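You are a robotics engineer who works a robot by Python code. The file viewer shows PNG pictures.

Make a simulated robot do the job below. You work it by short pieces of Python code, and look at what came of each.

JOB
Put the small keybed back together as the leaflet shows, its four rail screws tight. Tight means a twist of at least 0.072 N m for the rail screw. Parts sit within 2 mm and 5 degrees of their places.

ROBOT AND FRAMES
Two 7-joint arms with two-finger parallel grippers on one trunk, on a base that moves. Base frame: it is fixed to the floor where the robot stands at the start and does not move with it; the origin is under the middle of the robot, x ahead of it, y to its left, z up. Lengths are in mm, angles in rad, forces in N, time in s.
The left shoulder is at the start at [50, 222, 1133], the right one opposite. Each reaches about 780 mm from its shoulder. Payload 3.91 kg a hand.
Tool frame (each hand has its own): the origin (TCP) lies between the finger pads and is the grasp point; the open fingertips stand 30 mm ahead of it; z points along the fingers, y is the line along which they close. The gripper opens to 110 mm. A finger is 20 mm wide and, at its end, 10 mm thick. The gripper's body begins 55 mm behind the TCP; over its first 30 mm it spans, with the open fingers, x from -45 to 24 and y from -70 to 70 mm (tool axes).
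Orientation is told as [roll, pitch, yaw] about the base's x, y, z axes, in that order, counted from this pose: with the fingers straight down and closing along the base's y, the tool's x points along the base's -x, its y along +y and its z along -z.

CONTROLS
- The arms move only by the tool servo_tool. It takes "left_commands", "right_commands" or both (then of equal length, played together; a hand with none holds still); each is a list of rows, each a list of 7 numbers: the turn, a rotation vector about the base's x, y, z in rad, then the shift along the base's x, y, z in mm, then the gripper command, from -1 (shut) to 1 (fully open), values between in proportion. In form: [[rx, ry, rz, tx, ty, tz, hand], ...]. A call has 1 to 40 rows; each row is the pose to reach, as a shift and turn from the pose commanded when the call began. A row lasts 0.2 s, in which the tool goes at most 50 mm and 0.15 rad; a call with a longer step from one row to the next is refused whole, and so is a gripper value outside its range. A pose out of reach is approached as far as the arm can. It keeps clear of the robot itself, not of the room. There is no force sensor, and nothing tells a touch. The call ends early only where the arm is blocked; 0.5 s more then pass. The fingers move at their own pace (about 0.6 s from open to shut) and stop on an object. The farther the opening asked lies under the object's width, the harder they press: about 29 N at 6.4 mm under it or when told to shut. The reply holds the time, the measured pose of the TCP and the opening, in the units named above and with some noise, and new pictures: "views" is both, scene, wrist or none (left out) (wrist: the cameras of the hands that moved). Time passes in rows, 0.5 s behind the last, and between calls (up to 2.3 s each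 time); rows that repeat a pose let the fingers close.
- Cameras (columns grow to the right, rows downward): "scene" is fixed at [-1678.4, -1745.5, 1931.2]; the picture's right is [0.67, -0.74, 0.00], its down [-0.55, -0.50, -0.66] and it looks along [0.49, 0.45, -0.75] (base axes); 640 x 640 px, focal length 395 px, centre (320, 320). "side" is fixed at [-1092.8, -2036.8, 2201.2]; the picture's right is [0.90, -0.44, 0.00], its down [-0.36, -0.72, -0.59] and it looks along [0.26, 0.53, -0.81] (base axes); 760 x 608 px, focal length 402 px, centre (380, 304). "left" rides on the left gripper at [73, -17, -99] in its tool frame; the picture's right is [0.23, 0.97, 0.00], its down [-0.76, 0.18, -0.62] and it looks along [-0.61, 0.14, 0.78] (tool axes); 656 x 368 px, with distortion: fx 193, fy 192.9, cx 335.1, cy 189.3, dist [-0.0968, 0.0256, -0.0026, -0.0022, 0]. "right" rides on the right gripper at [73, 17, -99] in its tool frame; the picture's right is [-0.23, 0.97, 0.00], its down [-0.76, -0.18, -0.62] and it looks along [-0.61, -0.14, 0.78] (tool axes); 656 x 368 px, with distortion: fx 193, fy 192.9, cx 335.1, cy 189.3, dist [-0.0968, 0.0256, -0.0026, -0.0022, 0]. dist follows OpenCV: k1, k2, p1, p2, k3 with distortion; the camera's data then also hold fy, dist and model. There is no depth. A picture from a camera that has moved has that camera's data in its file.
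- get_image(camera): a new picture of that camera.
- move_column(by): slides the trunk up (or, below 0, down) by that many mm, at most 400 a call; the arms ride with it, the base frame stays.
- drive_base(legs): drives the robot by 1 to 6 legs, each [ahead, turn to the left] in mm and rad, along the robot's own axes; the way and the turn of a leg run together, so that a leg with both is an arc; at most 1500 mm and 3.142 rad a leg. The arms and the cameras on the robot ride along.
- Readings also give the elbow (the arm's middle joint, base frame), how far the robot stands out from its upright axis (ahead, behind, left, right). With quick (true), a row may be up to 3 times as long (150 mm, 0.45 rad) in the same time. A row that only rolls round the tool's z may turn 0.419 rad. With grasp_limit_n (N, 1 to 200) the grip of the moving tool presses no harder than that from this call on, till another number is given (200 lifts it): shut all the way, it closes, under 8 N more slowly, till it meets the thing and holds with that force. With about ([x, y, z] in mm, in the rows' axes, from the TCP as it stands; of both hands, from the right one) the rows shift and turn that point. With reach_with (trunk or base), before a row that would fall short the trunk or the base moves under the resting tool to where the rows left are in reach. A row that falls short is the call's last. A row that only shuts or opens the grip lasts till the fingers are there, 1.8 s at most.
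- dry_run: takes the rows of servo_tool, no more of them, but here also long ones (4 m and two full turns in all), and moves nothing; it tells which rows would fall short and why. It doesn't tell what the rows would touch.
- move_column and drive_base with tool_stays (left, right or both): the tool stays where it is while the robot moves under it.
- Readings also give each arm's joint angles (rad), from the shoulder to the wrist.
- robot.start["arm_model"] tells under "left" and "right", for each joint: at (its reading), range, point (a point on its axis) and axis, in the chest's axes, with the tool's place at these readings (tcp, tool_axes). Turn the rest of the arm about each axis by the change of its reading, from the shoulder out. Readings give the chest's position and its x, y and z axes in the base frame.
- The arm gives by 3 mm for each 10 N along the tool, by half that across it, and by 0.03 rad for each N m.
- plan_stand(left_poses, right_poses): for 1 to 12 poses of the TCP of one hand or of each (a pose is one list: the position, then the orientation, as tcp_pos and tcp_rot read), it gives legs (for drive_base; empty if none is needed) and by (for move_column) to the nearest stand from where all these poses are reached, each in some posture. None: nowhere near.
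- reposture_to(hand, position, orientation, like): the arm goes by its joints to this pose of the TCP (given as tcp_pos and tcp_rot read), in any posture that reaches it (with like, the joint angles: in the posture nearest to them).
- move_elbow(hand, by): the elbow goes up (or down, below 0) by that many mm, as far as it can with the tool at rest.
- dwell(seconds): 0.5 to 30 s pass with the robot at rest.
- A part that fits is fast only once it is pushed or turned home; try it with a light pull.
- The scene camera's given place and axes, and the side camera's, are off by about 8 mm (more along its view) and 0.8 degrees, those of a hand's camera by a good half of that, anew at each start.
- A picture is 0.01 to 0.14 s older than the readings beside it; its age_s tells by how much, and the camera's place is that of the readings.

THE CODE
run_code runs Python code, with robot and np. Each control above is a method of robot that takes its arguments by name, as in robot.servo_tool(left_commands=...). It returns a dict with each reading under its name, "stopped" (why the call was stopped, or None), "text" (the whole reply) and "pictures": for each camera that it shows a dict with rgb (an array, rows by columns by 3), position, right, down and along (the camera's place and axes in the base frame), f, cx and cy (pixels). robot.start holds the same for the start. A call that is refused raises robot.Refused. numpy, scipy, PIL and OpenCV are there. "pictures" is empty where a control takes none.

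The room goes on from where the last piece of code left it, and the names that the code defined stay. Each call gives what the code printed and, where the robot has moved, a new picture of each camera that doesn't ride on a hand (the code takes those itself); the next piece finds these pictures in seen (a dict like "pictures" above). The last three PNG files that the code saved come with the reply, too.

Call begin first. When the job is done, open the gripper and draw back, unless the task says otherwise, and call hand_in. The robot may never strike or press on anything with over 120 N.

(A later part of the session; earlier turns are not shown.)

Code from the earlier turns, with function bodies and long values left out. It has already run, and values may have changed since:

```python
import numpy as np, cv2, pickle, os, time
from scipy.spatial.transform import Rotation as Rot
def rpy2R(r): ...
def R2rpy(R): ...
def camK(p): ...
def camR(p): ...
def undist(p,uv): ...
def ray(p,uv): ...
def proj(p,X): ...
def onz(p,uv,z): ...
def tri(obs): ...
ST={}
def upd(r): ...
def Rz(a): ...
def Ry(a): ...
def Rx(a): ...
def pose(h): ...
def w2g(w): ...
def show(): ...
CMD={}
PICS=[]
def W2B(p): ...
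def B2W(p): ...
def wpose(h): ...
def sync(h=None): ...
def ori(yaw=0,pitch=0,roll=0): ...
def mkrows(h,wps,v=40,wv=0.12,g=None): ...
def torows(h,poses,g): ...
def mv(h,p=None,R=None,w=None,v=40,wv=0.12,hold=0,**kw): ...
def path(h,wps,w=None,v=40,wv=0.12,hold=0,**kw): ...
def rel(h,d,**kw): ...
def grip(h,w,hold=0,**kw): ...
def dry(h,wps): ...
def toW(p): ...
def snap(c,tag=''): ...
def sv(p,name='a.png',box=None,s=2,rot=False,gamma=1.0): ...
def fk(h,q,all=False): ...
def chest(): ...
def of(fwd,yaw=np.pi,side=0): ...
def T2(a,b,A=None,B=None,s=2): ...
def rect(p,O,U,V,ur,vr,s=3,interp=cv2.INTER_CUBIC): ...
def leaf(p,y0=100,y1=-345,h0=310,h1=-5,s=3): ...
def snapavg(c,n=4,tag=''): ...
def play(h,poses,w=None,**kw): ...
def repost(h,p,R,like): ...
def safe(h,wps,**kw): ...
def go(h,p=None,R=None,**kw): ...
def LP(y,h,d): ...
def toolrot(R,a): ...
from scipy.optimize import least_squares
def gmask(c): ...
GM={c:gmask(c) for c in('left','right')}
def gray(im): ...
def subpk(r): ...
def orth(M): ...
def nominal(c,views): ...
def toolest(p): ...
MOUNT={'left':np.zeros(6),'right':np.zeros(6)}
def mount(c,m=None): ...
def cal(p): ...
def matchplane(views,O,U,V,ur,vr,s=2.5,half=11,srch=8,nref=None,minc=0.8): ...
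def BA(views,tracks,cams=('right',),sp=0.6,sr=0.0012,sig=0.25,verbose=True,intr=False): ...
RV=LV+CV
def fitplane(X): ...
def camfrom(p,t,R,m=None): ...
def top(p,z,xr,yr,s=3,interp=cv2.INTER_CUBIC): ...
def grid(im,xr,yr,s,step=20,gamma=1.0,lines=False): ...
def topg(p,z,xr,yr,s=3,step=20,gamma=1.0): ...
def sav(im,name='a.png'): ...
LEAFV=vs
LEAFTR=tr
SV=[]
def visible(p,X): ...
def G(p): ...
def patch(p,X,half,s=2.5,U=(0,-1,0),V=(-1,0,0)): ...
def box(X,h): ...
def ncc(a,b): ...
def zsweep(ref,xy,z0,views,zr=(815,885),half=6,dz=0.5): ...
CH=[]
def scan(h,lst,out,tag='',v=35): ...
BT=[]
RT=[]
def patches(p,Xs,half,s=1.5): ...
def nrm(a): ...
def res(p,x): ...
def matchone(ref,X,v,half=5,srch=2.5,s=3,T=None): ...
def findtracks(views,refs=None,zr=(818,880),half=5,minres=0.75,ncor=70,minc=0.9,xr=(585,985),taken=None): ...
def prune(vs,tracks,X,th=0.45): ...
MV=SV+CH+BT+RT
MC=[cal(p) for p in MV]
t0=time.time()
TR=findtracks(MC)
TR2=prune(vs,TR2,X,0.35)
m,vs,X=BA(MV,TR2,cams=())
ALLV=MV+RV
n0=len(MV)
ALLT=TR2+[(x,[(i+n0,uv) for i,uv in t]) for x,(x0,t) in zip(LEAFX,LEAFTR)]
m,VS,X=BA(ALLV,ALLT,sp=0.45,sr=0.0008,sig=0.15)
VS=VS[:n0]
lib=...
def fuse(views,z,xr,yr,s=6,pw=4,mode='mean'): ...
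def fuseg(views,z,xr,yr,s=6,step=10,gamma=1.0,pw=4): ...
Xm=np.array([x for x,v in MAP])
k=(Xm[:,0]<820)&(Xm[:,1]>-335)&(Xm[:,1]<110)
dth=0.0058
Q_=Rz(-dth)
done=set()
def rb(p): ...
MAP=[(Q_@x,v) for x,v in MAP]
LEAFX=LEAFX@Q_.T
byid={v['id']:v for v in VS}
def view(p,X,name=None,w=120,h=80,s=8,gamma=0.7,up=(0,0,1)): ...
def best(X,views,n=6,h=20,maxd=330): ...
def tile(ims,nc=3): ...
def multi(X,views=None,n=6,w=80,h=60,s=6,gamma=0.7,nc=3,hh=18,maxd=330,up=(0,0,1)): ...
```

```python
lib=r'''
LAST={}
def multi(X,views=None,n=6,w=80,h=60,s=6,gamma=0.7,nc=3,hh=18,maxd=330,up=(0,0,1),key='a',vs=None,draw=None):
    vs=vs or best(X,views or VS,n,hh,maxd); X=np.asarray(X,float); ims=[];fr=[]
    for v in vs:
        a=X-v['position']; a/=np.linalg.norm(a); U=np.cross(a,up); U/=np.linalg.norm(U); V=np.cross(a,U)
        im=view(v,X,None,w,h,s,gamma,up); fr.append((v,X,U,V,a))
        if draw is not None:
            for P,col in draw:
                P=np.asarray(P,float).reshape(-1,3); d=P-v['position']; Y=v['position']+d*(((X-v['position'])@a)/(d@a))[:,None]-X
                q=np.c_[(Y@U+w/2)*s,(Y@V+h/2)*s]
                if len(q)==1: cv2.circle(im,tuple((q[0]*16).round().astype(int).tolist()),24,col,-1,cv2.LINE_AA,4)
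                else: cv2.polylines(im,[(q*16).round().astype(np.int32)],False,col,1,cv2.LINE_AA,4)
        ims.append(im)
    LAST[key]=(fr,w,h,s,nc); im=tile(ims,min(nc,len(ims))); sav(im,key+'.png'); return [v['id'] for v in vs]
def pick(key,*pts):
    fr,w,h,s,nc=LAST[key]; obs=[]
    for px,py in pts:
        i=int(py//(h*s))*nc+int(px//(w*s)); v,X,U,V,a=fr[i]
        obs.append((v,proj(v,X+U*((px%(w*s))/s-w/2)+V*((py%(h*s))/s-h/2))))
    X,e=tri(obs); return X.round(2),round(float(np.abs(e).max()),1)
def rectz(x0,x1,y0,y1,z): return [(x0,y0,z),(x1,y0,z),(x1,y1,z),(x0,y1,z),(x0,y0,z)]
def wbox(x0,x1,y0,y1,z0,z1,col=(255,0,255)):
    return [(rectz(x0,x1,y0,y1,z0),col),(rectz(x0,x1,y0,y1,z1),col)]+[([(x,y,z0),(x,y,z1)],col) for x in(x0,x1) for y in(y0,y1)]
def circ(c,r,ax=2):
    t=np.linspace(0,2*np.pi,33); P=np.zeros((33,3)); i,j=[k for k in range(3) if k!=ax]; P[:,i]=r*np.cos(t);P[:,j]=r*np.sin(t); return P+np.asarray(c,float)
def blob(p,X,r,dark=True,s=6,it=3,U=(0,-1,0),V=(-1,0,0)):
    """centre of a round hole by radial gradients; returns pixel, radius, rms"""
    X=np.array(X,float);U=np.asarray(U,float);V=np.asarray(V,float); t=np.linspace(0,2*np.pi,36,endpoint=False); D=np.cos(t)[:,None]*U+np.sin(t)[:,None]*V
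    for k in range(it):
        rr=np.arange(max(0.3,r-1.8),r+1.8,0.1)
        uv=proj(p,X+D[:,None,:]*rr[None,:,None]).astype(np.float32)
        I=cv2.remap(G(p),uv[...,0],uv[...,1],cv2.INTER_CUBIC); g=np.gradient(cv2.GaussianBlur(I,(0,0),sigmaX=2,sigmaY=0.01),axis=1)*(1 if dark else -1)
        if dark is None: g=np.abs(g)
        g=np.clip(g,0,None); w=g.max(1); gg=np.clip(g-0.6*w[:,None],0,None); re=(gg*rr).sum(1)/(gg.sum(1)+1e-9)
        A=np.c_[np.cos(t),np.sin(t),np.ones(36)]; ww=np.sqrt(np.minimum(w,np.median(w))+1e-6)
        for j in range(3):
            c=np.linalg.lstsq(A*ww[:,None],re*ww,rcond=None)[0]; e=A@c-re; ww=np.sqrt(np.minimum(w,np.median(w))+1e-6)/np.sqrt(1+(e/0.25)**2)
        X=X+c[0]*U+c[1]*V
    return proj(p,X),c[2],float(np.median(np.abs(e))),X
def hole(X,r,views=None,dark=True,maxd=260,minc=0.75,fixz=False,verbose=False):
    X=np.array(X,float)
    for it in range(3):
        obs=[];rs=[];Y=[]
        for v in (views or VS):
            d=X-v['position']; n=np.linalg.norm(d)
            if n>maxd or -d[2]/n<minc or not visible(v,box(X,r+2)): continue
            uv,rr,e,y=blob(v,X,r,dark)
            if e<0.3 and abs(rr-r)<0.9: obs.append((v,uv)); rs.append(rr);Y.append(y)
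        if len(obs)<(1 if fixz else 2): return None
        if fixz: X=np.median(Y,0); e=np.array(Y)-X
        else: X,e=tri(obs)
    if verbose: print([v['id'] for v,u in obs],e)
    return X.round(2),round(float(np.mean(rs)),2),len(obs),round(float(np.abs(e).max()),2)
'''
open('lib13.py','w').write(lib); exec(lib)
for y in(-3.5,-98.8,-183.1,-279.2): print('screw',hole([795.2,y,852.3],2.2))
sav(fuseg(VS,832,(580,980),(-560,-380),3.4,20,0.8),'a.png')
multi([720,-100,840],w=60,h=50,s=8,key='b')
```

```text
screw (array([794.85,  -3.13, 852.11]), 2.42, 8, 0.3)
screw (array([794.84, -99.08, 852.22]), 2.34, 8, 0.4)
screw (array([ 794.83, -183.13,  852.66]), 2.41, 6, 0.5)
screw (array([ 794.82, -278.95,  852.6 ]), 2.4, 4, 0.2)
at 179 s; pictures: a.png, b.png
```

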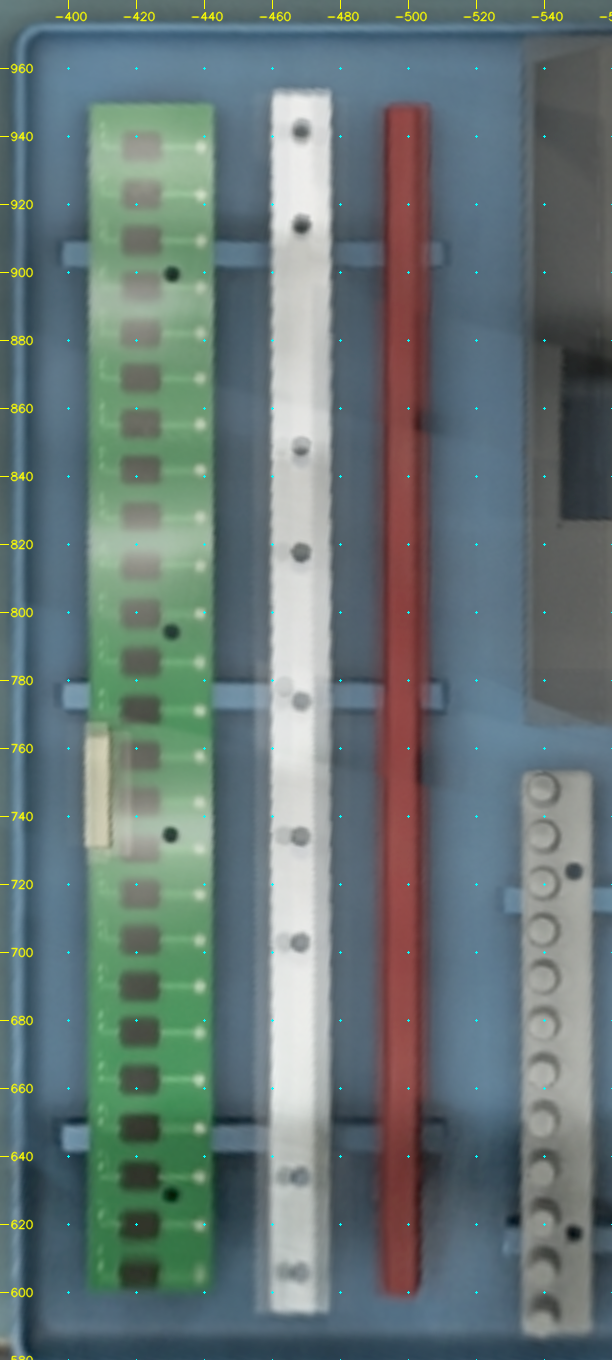

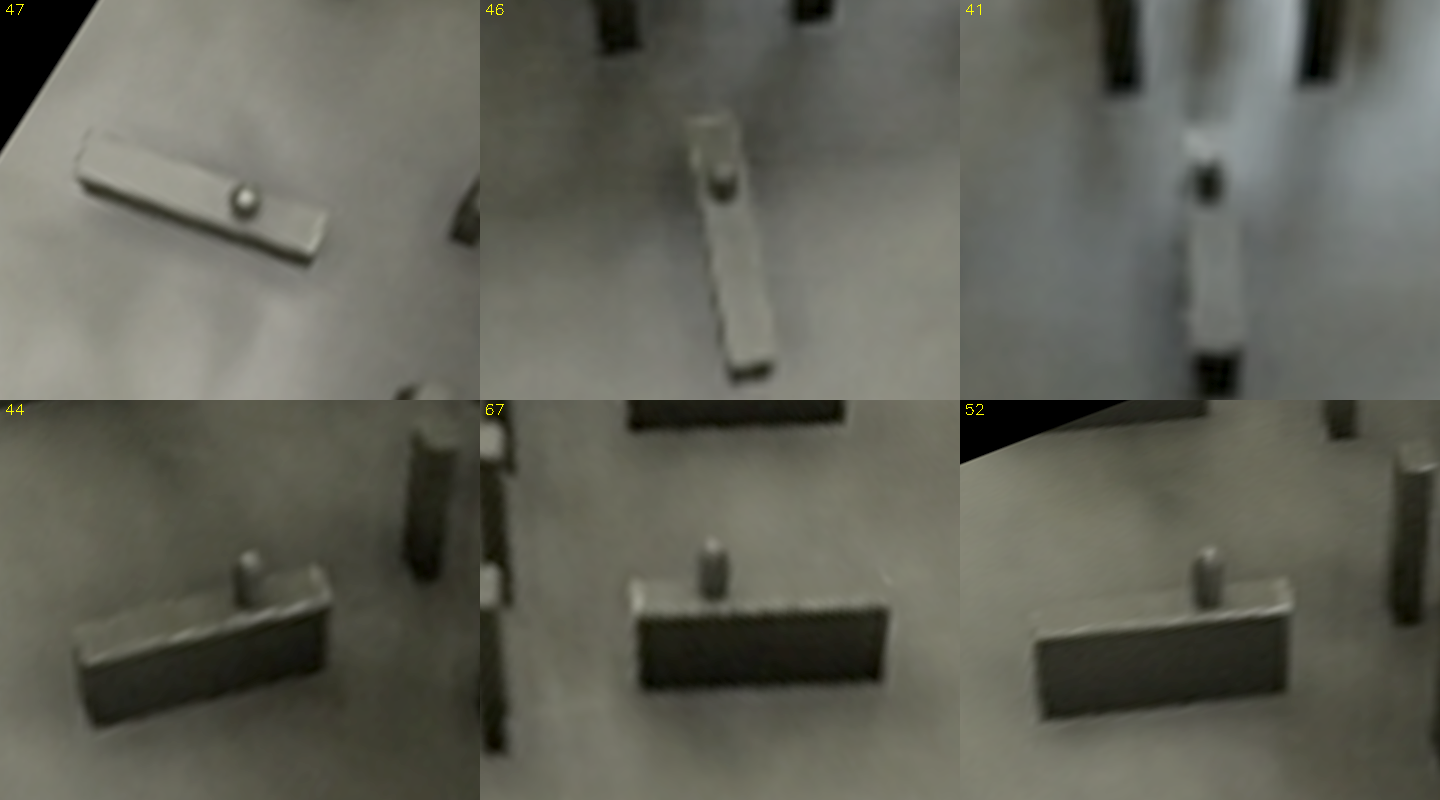

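```python
for x in(899.5,794.3,734.7,628.7): print('board',hole([x,-430.2,832],2.1,maxd=300,minc=0.6))
print(pick('b',(245,200),(722,172),(1208,160),(250,552),(712,540),(1208,548)))
print('rib corner',pick('b',(80,183),(85,665),(888,608),(1038,638)))
Xm=np.array([x for x,v in MAP])
k=(Xm[:,1]<-375); print(Xm[k][np.argsort(-Xm[k][:,1])].round(1).tolist())
multi([610,-490,835],w=70,h=50,s=7,key='a',hh=12); multi([940,-490,835],w=70,h=50,s=7,key='b',hh=12)
```

```text
board (array([ 899.31, -430.43,  834.07]), 2.25, 7, 0.2)
board (array([ 794.46, -430.35,  834.08]), 2.28, 5, 0.1)
board (array([ 734.47, -430.26,  834.22]), 2.31, 5, 0.2)
board (array([ 629.74, -430.11,  834.39]), 2.23, 2, 0.0)
(array([719.18, -99.17, 849.01]), 0.7)
rib corner (array([740.74, -97.87, 836.98]), 2.4)
[[970.8, -389.3, 833.4], [903.8, -400.3, 831.7], [774.1, -400.4, 832.0], [644.2, -401.3, 832.4], [912.3, -402.2, 830.2], [910.5, -404.3, 832.6], [769.9, -405.1, 833.1], [650.5, -405.3, 833.0], [947.0, -407.3, 833.1], [731.9, -410.8, 841.3], [764.4, -411.4, 841.3], [810.3, -417.5, 834.2], [687.0, -417.8, 834.3], [897.8, -417.9, 834.1], [632.2, -418.1, 834.4], [933.8, -418.1, 834.4], [782.4, -418.2, 834.1], [838.8, -418.3, 834.0], [774.8, -418.3, 834.1], [852.2, -418.4, 834.2], [715.0, -418.4, 834.2], [701.4, -418.5, 834.1], [796.5, -418.5, 834.0], [866.0, -418.5, 834.1], [646.4, -418.6, 834.2], [825.7, -418.8, 833.9], [871.7, -419.0, 834.0], [906.1, -419.0, 834.0], [938.9, -423.1, 834.1], [788.7, -423.7, 834.1], [774.6, -423.7, 834.1], [783.1, -424.0, 834.1], [693.6, -424.0, 834.3], [680.3, -424.1, 834.3], [666.7, -424.1, 834.1], [652.1, -424.1, 834.1], [720.1, -424.2, 834.0], [660.5, -424.2, 834.2], [886.3, -424.2, 833.9], [872.7, -424.2, 833.9], [674.0, -424.2, 834.1], [926.0, -424.3, 834.4], [707.5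, -424.3, 834.2], [760.7, -424.4, 834.1], [741.7, -424.5, 834.1], [687.7, -424.5, 834.1], [811.8, -424.6, 834.1], [838.9, -424.7, 834.3], [858.6, -424.7, 834.0], [831.9, -424.7, 834.2], [845.0, -424.9, 833.9], [817.2, -425.0, 834.2], [803.1, -425.0, 834.2], [768.8, -425.1, 834.1], [728.3, -425.2, 834.3], [851.2, -425.2, 834.3], [920.7, -425.5, 833.6], [877.9, -425.8, 833.9], [863.8, -426.5, 834.0], [630.0, -429.9, 834.4], [795.2, -430.3, 834.1], [734.4, -430.4, 834.2], [899.0, -431.2, 833.9], [881.4, -437.1, 834.3], [814.7, -437.1, 834.3], [690.5, -437.4, 834.3], [785.2, -437.6, 834.4], [936.5, -437.6, 833.7], [704.0, -437.8, 834.4], [663.3, -437.8, 834.3], [799.4, -437.8, 834.1], [676.6, -437.8, 834.4], [923.1, -437.9, 834.0], [731.0, -438.1, 834.0], [717.5, -438.2, 834.2], [868.8, -438.3, 834.3], [758.0, -438.4, 834.1], [635.6, -438.4, 834.3], [828.5, -438.4, 834.3], [743.9, -438.5, 834.2], [937.0, -438.6, 833.7], [841.5, -438.9, 834.2], [771.5, -439.6, 834.2], [650.0, -440.2, 834.2], [899.4, -440.2, 834.1], [948.0, -440.3, 834.1], [911.6, -443.1, 833.9], [768.6, -457.3, 831.6], [780.6, -457.7, 832.0], [910.3, -458.2, 831.6], [950.4, -460.6, 840.3], [918.2, -462.6, 840.4], [939.2, -465.6, 840.4], [845.6, -466.1, 840.6], [817.1, -466.7, 840.6], [636.9, -466.8, 840.5], [703.6, -466.9, 840.6], [913.3, -467.1, 840.3], [733.5, -467.3, 840.6], [610.7, -467.3, 840.6], [775.6, -467.6, 840.5], [949.9, -473.4, 840.2], [903.8, -489.2, 834.1], [961.6, -541.6, 824.4], [724.9, -549.2, 835.1], [751.0, -551.4, 835.3], [827.1, -586.2, 862.7], [868.1, -586.3, 863.1], [727.1, -662.9, 836.9], [760.2, -663.7, 835.7]]
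at 179 s; pictures: a.png, b.png
```

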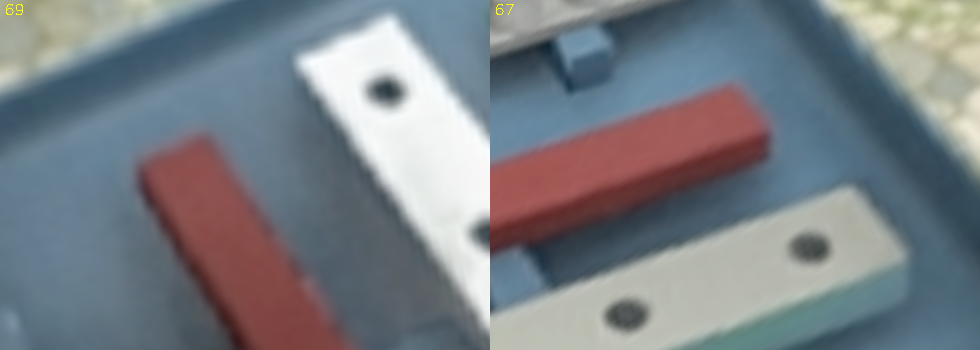

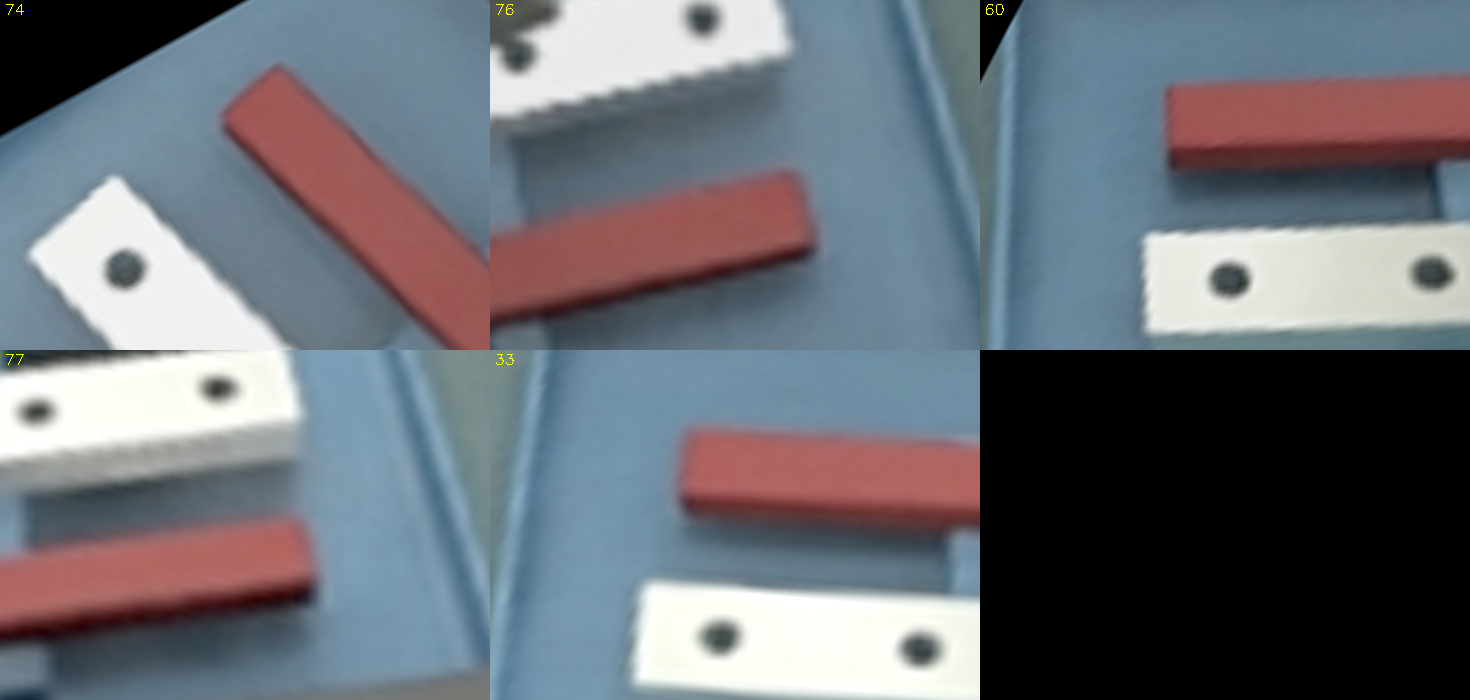

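```python
lib=r'''
def xsec(views,axis,ar,ur,zr,s=12,maxd=300,step=5):
    """axis 0: edges run along x, u=y (left = +y). axis 1: edges run along y, u=x (right=+x)."""
    a=np.linspace(ar[0],ar[1],15); n=int((ur[1]-ur[0])*s); u=(ur[1]-np.arange(n)/s) if axis==0 else (ur[0]+np.arange(n)/s); z=zr[1]-np.arange(int((zr[1]-zr[0])*s))/s
    acc=np.zeros((len(z),len(u)));used=[];ang=[];Gs=[]
    for v in views:
        c=np.array([np.mean(ar),np.mean(ur),np.mean(zr)]) if axis==0 else np.array([np.mean(ur),np.mean(ar),np.mean(zr)])
        if np.linalg.norm(c-v['position'])>maxd: continue
        cu=v['position'][1-axis];cz=v['position'][2]; zm=np.mean(zr)
        um=cu+(u[None,:]-cu)*(zm-cz)/(z[:,None]-cz); t=np.arange(um.min()-1,um.max()+1,0.1)
        P=np.zeros((len(a),len(t),3));P[...,axis]=a[:,None];P[...,1-axis]=t[None];P[...,2]=zm
        uv=np.nan_to_num(proj(v,P),nan=-100).clip(-1000,2000).astype(np.float32)
        m=cv2.remap(v.get('mask',GM[v['cam']]),uv[...,0],uv[...,1],cv2.INTER_NEAREST)>0
        if (m.sum(0)>=5).mean()<0.5: continue
        I=np.sqrt(cv2.remap(v['rgb'].astype(np.float32),uv[...,0],uv[...,1],cv2.INTER_CUBIC).clip(0,None)+8)
        g=np.gradient(I,axis=1); m2=cv2.erode(m.astype(np.uint8),np.ones((1,9),np.uint8))
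        g=np.linalg.norm((g*m2[...,None]).sum(0)/(m2.sum(0)[:,None]+1e-3),axis=1)*(m2.sum(0)>=4)
        g=cv2.GaussianBlur(g[None],(0,0),1.5)[0]; pk=np.zeros_like(g); i=np.where((g[1:-1]>g[:-2])&(g[1:-1]>=g[2:]))[0]+1; pk[i]=np.clip(g[i]/0.06,0,1)
        pk=np.convolve(pk,np.exp(-0.5*(np.arange(-6,7)/1.5)**2),'same')
        Gs.append(np.interp(um,t,pk)); used.append(v['id']); ang.append(np.arctan2(np.mean(ur)-cu,cz-zm))
    ang=np.array(ang); w=1/np.exp(-0.5*((ang[:,None]-ang[None])/0.06)**2).sum(1)
    acc=sum(g*k for g,k in zip(Gs,w)); im=(255*acc/acc.max()).astype(np.uint8); im=cv2.cvtColor(im,cv2.COLOR_GRAY2RGB)
    for uu in np.arange(np.ceil(ur[0]/step)*step,ur[1],step):
        c=int(round(((ur[1]-uu) if axis==0 else (uu-ur[0]))*s)); cv2.putText(im,'%g'%uu,(c-14,12),0,0.38,(255,255,0),1,cv2.LINE_AA)
        for zz in np.arange(np.ceil(zr[0]/step)*step,zr[1],step): cv2.circle(im,(c,int(round((zr[1]-zz)*s))),1,(255,60,60),-1)
    for zz in np.arange(np.ceil(zr[0]/step)*step,zr[1],step): cv2.putText(im,'%g'%zz,(0,int((zr[1]-zz)*s)+4),0,0.38,(255,255,0),1,cv2.LINE_AA)
    print('views',used,ang.round(2)); return im
'''
open('lib14.py','w').write(lib); exec(lib)
sav(np.vstack([xsec(VS,0,ar,(-515,-395),(820,848)) for ar in [(655,710),(790,850),(915,945)]]),'a.png')
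sav(np.vstack([xsec(VS,1,ar,(615,700),(818,860),s=14) for ar in [(-120,-20),(-300,-200)]]),'b.png')
```

```text
views [64, 67, 68, 69, 70, 72, 73] [-0.63 -0.67 -0.07  0.45  0.83  0.5  -0.07]
views [63, 60, 61, 72, 73, 74, 76] [-0.63 -0.57 -0.71  0.5  -0.07 -0.06  0.49]
views [59, 60, 61, 74, 75, 76] [-0.78 -0.57 -0.71 -0.06 -0.06  0.49]
views [38, 44, 45, 46, 47, 48, 65, 66] [-0.44 -0.53 -0.53 -0.55 -0.27 -0.27 -0.55 -0.26]
views [46, 47, 64, 65, 66, 67, 68] [-0.55 -0.27 -0.54 -0.55 -0.26 -0.26 -0.3 ]
at 179 s; pictures: a.png, b.png
```

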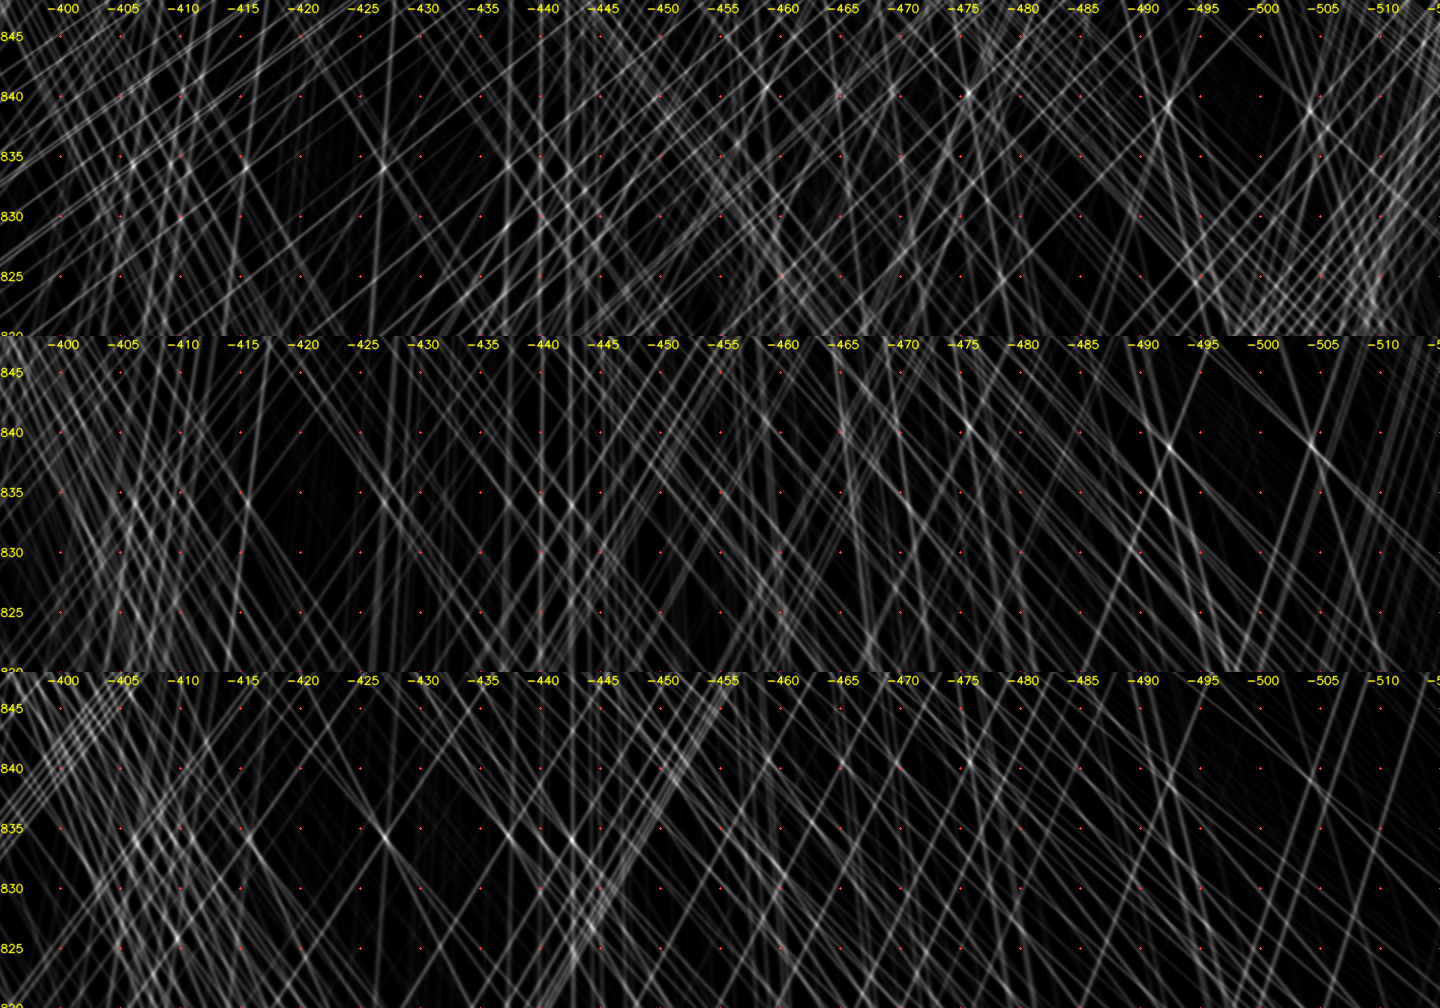

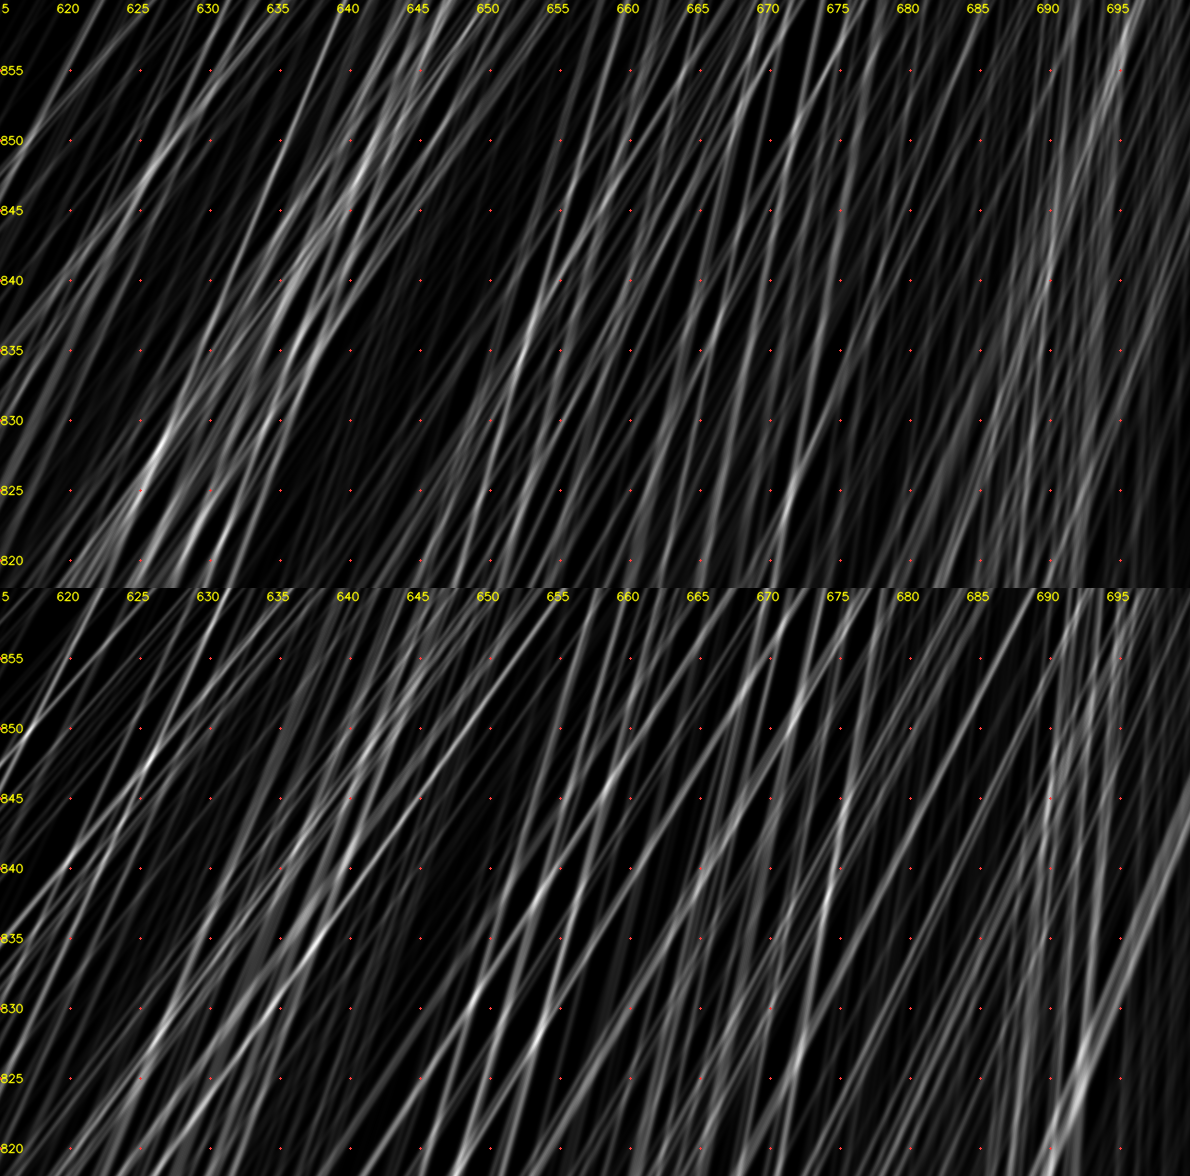

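```python
go('right',[800,-450,1020],of(0.3),v=35)
go('right',[700,-330,1060],of(0.0),v=35)
FV=[]
for w in [110,80,50,20,0]:
    grip('right',w,hold=2); FV.append(snap('right','finger')); print(ST['right_width'])
def toolcam(p): return camfrom(p,np.zeros(3),np.eye(3))
FT=[toolcam(p) for p in FV]
ims=[]
for p in FT:
    im=cv2.resize((255*(p['rgb']/255.)**0.6).astype(np.uint8),None,fx=4,fy=4,interpolation=cv2.INTER_CUBIC)
    for sg in(1,-1):
        y=sg*p['w']/2
        for P in([(10,y,-40),(10,y,30),(-10,y,30),(-10,y,-40)],[(10,y,30),(10,y+sg*10,30),(10,y+sg*10,0)],[(10,y,0),(-10,y,0)]):
            q=(proj(p,np.array(P,float))+0.5)*4-0.5; cv2.polylines(im,[(q*16).astype(np.int32)],False,(255,0,255),1,cv2.LINE_AA,4)
    ims.append(im)
sav(np.vstack([ims[0][440:1050,700:2100],ims[2][440:1050,700:2100]]),'a.png'); sav(np.vstack([ims[3][480:1000,1000:1800],ims[4][480:1000,1000:1800]]),'b.png')
```

```text
110.0
80.1
50.0
20.0
0.2
at 187 s; pictures: scene, side, a.png, b.png
```

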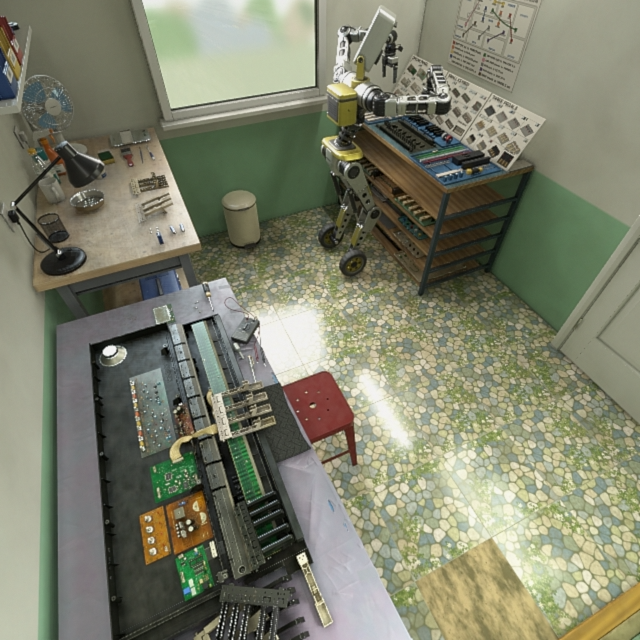

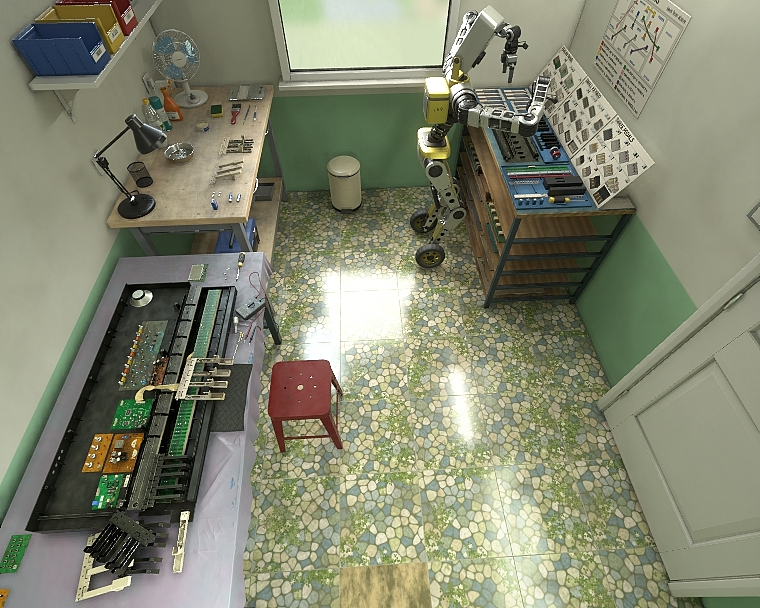

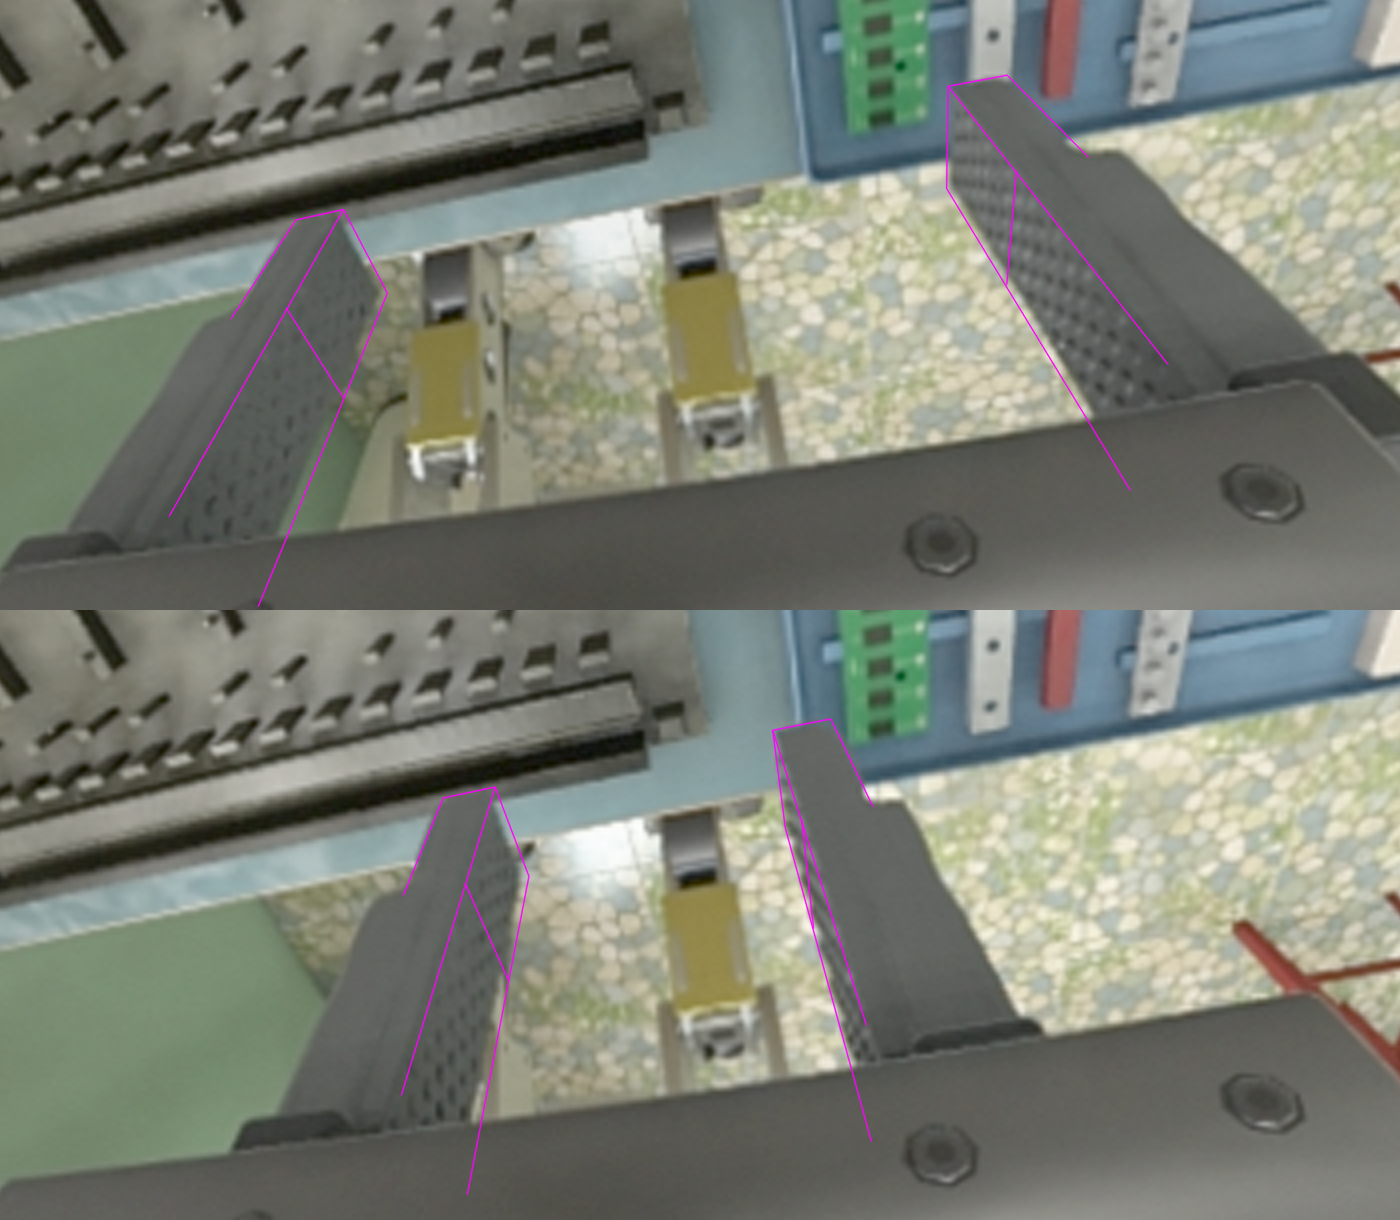

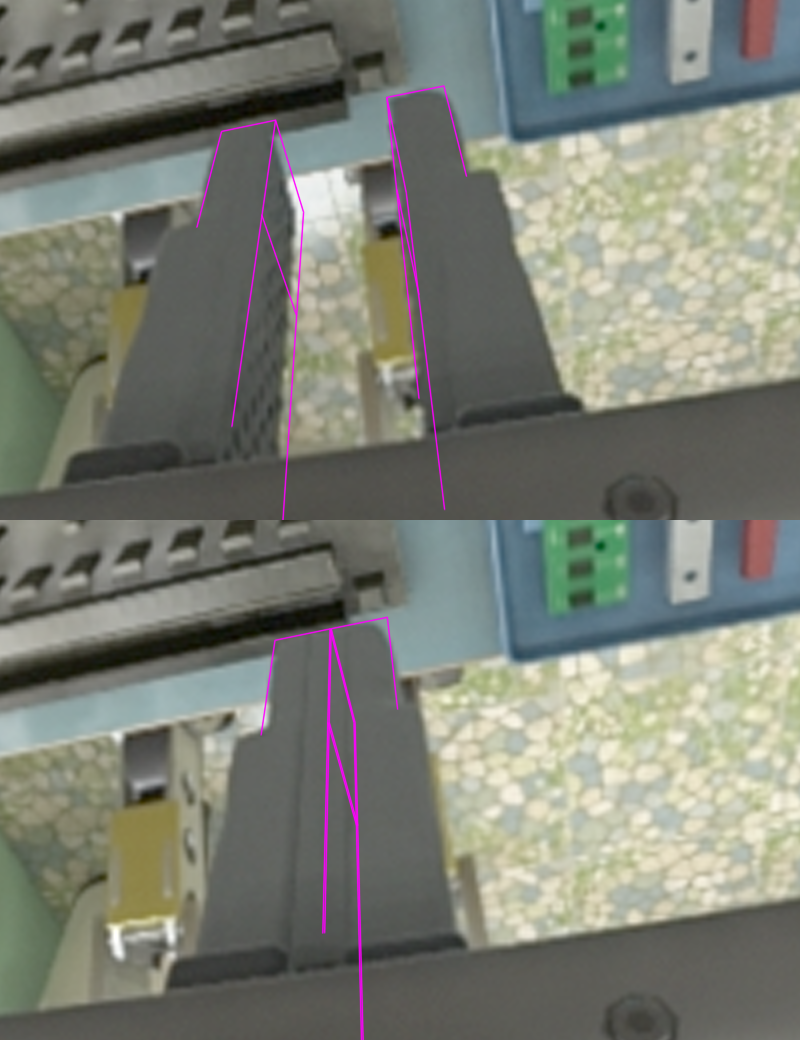

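```python
lib=r'''
def handmask(c,w,extra=None):
    p=toolcam(HP[c]); m=np.full((368,656),255,np.uint8)
    def hull(x0,x1,y0,y1,z0,z1):
        P=[]
        for t in np.linspace(0,1,9):
            for x in(x0,x1):
                for y in(y0,y1): P.append((x,y,z0+(z1-z0)*t))
        q=proj(p,np.array(P,float)); cv2.fillConvexPoly(m,cv2.convexHull(q.round().astype(np.int32)),0)
    for sg in(1,-1):
        hull(-11,12,sg*(w/2-1),sg*(w/2+11),-2,32); hull(-11,12,sg*(w/2-1),sg*(w/2+19),-42,3); hull(-12,14,sg*(w/2-1),sg*(w/2+22),-55,-36)
    poly={'right':[(345,495),(1010,400),(1080,420),(1130,530),(1312,690),(1312,736),(160,736),(265,610)],'left':[(120,736),(320,500),(298,455),(400,388),(950,468),(1015,570),(1135,736)]}[c]
    cv2.fillPoly(m,[(np.array(poly)/2).round().astype(np.int32)],0)
    m[:3]=0;m[:,:3]=0;m[:,-3:]=0
    return m
def toolcam(p): return camfrom(p,np.zeros(3),np.eye(3))
def boxmask(q,m,pts):
    uv=proj(q,np.asarray(pts,float)); uv=uv[np.isfinite(uv).all(1)].clip(-3000,3000)
    if len(uv)>2: cv2.fillConvexPoly(m,cv2.convexHull(uv.round().astype(np.int32)),0)
def loc(p,verbose=True,sp=0.5,sr=0.0008,mp=None,srch=2.5,maxd=330):
    q=cal(p); q['mask']=handmask(p['cam'],p['w']); t0,R0_=q['tool']; G(q); mp=MAP if mp is None else mp
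    for it in range(2):
        Xs=[];uv=[]
        for X,ref in mp:
            d=X-q['position']; n=np.linalg.norm(d); e=X-ref['position']
            if n>maxd or d@e/n/np.linalg.norm(e)<0.68 or not visible(q,box(X,6.5)) or res(q,X)<0.5: continue
            m=matchone(ref,X,q,5,srch if it==0 else 1.4,3)
            if m and m[1]>0.87: Xs.append(X);uv.append(m[0])
        if len(Xs)<3:
            if verbose: print('loc: only',len(Xs))
            q['nloc']=0; return q
        Xs=np.array(Xs);uv=np.array(uv)
        def mk(x): return camfrom(q,t0+x[3:],Rot.from_rotvec(x[:3]).as_matrix()@R0_)
        x=np.zeros(6);w=np.ones(len(Xs))
        e=np.linalg.norm(proj(q,Xs)-uv,axis=1)
        for sc in(1.0,0.5,0.3,0.22,0.22):
            f=lambda x: np.r_[((proj(mk(x),Xs)-uv)*w[:,None]/0.2).ravel(),x[:3]/sr,x[3:]/sp]
            r=least_squares(f,x,x_scale=[1e-3]*3+[1]*3,method='lm'); x=r.x; e=np.linalg.norm(proj(mk(x),Xs)-uv,axis=1); w=1/(1+(e/sc)**2)
        q=mk(x)
    sd=np.sqrt(np.diag(np.linalg.inv(r.jac.T@r.jac)))
    q['nloc']=int((e<0.35).sum()); q['sdloc']=sd
    if verbose: print('loc',p['id'],'n',q['nloc'],'/',len(e),'d',x[3:].round(2),'sd',sd[3:].round(2),'tool',q['tool'][0].round(2),'-cmd',(q['tool'][0]-p['cmd'][0]).round(2),(1000*Rot.from_matrix(q['tool'][1]@p['cmd'][1].T).as_rotvec()).round(1))
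    return q
def look(h='right',tag='',verbose=True,**kw): 
    q=loc(snap(h,tag),verbose,**kw); byid[q['id']]=q; return q
'''
open('lib15.py','w').write(lib); exec(lib)
HP={'right':FV[0],'left':PICS[1] if PICS[1]['cam']=='left' else None}
grip('right',110)
go('right',[680,-250,980],of(0.3))
NV=[]
scan('right',[([600,-220,925],of(0.55)),([600,-60,925],of(0.55)),([620,20,925],Rz(0.3)@of(0.65)),([690,20,915],Rz(1.2)@of(0.75)),([700,0,915],Rz(1.57)@of(0.9)),([645,-60,915],ori(1.5*np.pi)),([645,-200,915],ori(1.5*np.pi)),([640,-470,925],Rz(0.0)@of(0.0)),([590,-470,925],Rz(0.0)@of(0.3))],NV,'chassis')
NL=[loc(p) for p in NV]
for q in NL: byid[q['id']]=q
show()
```

```text
right hand would fall short: row 7 (row 7: the arm would meet the other arm; short by 12.0 mm and 0.122 rad; the last pose is in reach with the trunk moved by 50.0 mm; with reach_with the robot looks for a place from which the rows are in reach)
skip [645, -60, 915] dry
loc 83 n 4 / 12 d [ 0.02 -0.18  0.32] sd [0.18 0.26 0.22] tool [ 603.04 -222.84  924.86] -cmd [ 3.04 -2.84 -0.14] [-3.3 -3.7 -2.6]
loc 84 n 0 / 3 d [-0.13  0.09  0.12] sd [0.44 0.46 0.45] tool [600.59 -61.19 925.26] -cmd [ 0.59 -1.19  0.26] [-5.  -2.1 -1.5]
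loc 85 n 15 / 23 d [-0.35 -0.58  0.5 ] sd [0.16 0.2  0.17] tool [622.08  18.07 924.48] -cmd [ 2.08 -1.93 -0.52] [-8.1 -2.3 -3. ]
loc 86 n 31 / 42 d [-0.31  0.02 -0.66] sd [0.14 0.14 0.16] tool [692.21  18.68 915.45] -cmd [ 2.21 -1.32  0.45] [-2.   2.6 -4.4]
loc 87 n 27 / 37 d [ 0.01  0.02 -0.17] sd [0.17 0.19 0.22] tool [701.66  -0.7  914.41] -cmd [ 1.66 -0.7  -0.59] [-1.7 -2.4 -2.7]
loc 88 n 1 / 5 d [-0.16 -0.41  0.28] sd [0.3  0.26 0.34] tool [ 647.15 -203.71  917.07] -cmd [ 2.15 -3.71  2.07] [-1.3 -4.  -0.8]
loc 89 n 7 / 9 d [0.24 0.06 0.05] sd [0.11 0.12 0.3 ] tool [ 642.21 -472.07  924.86] -cmd [ 2.21 -2.07 -0.14] [-3.5  1.5 -5.7]
loc 90 n 4 / 4 d [ 0.68 -0.46  0.09] sd [0.15 0.17 0.4 ] tool [ 591.92 -471.31  925.24] -cmd [ 1.92 -1.31  0.24] [-1.  -3.7 -4.8]
left W pos [ 639.9   20.6 1150.3] rpy [ 0.002  0.099 -3.135] w 109.8 q [2.517, 0.906, -2.04, 2.037, -1.031, 1.562, 1.009] elb [ 447.  254. 1315.]
right W pos [ 592.1 -470.8  925.3] rpy [0.    0.303 3.136] w 109.9 q [1.922, 1.466, -2.192, 2.515, -2.053, 1.246, 1.136] elb [ 378. -706. 1164.]
t 202.0 base [182.7, -288.0, -0.397] chestW [ 280.4 -189.8 1158.6] out [448.0, 293.0, 514.0, 579.0] trunk [-404.0, 78.0]
at 202 s; pictures: scene, side
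```

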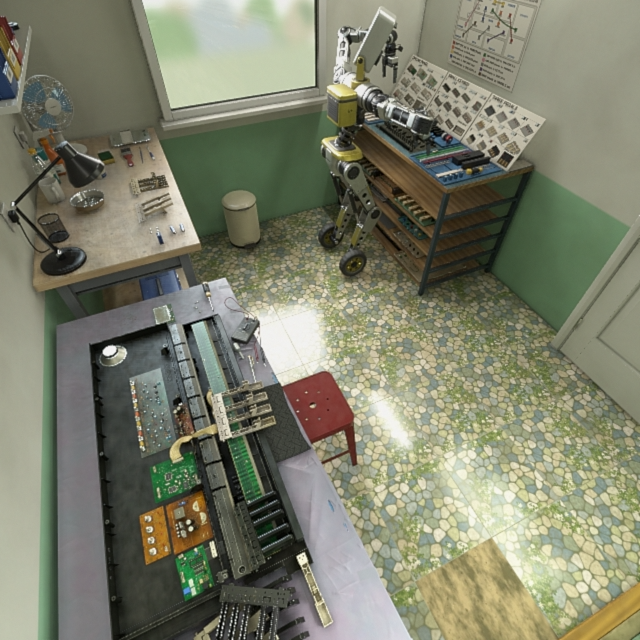

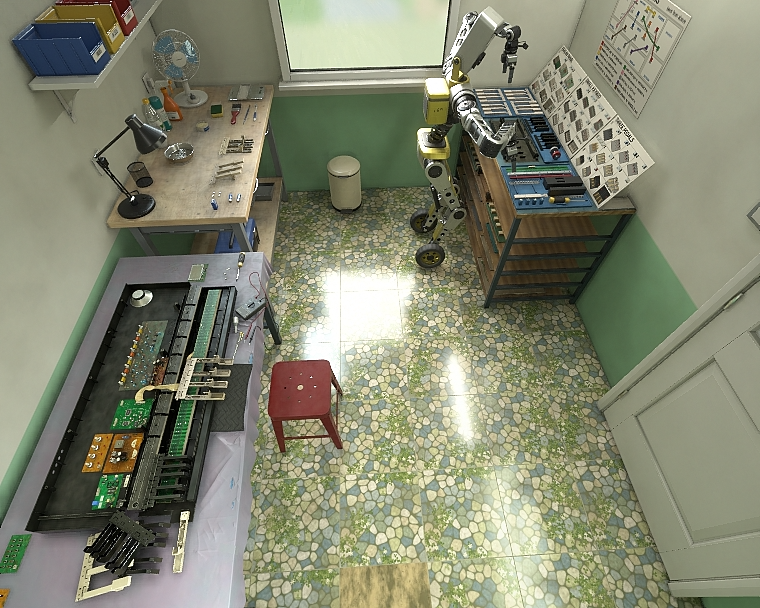

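```python
go('right',[680,-450,980],of(0.1))
go('left',[720,40,1380],of(1.0),v=30); show()
VS2=VS+NL
sav(np.vstack([xsec(VS2,1,ar,(610,700),(818,860),s=14) for ar in [(-100,20),(-300,-170)]]),'a.png')
print(multi([697,68,845],VS2,w=70,h=60,s=7,key='b',vs=[byid[i] for i in (87,86,85,52,66,44)]))
```

```text
left W pos [ 719.9   38.5 1378.4] rpy [ 0.001  0.998 -3.139] w 109.8 q [2.653, 0.894, -1.749, 1.805, -1.545, 1.45, 0.906] elb [ 426.  252. 1338.]
right W pos [ 681.8 -450.7  980.1] rpy [0.001 0.102 3.136] w 109.9 q [1.969, 1.086, -2.016, 2.066, -1.539, 1.347, 0.956] elb [ 474. -668. 1213.]
t 205.4 base [182.7, -288.0, -0.397] chestW [ 279.3 -191.  1161.9] out [490.0, 293.0, 508.0, 546.0] trunk [-404.0, 78.0]
views [38, 44, 45, 46, 47, 48, 66, 52, 83, 84, 85, 87] [-0.44 -0.53 -0.54 -0.56 -0.28 -0.28 -0.28 -0.47  0.21  0.22  0.15 -0.32]
views [39, 46, 47, 64, 65, 66, 67, 68, 83, 84, 88] [-0.44 -0.56 -0.28 -0.55 -0.56 -0.28 -0.27 -0.31  0.21  0.22 -0.04]
[87, 86, 85, 52, 66, 44]
at 205 s; pictures: scene, side, a.png, b.png
```

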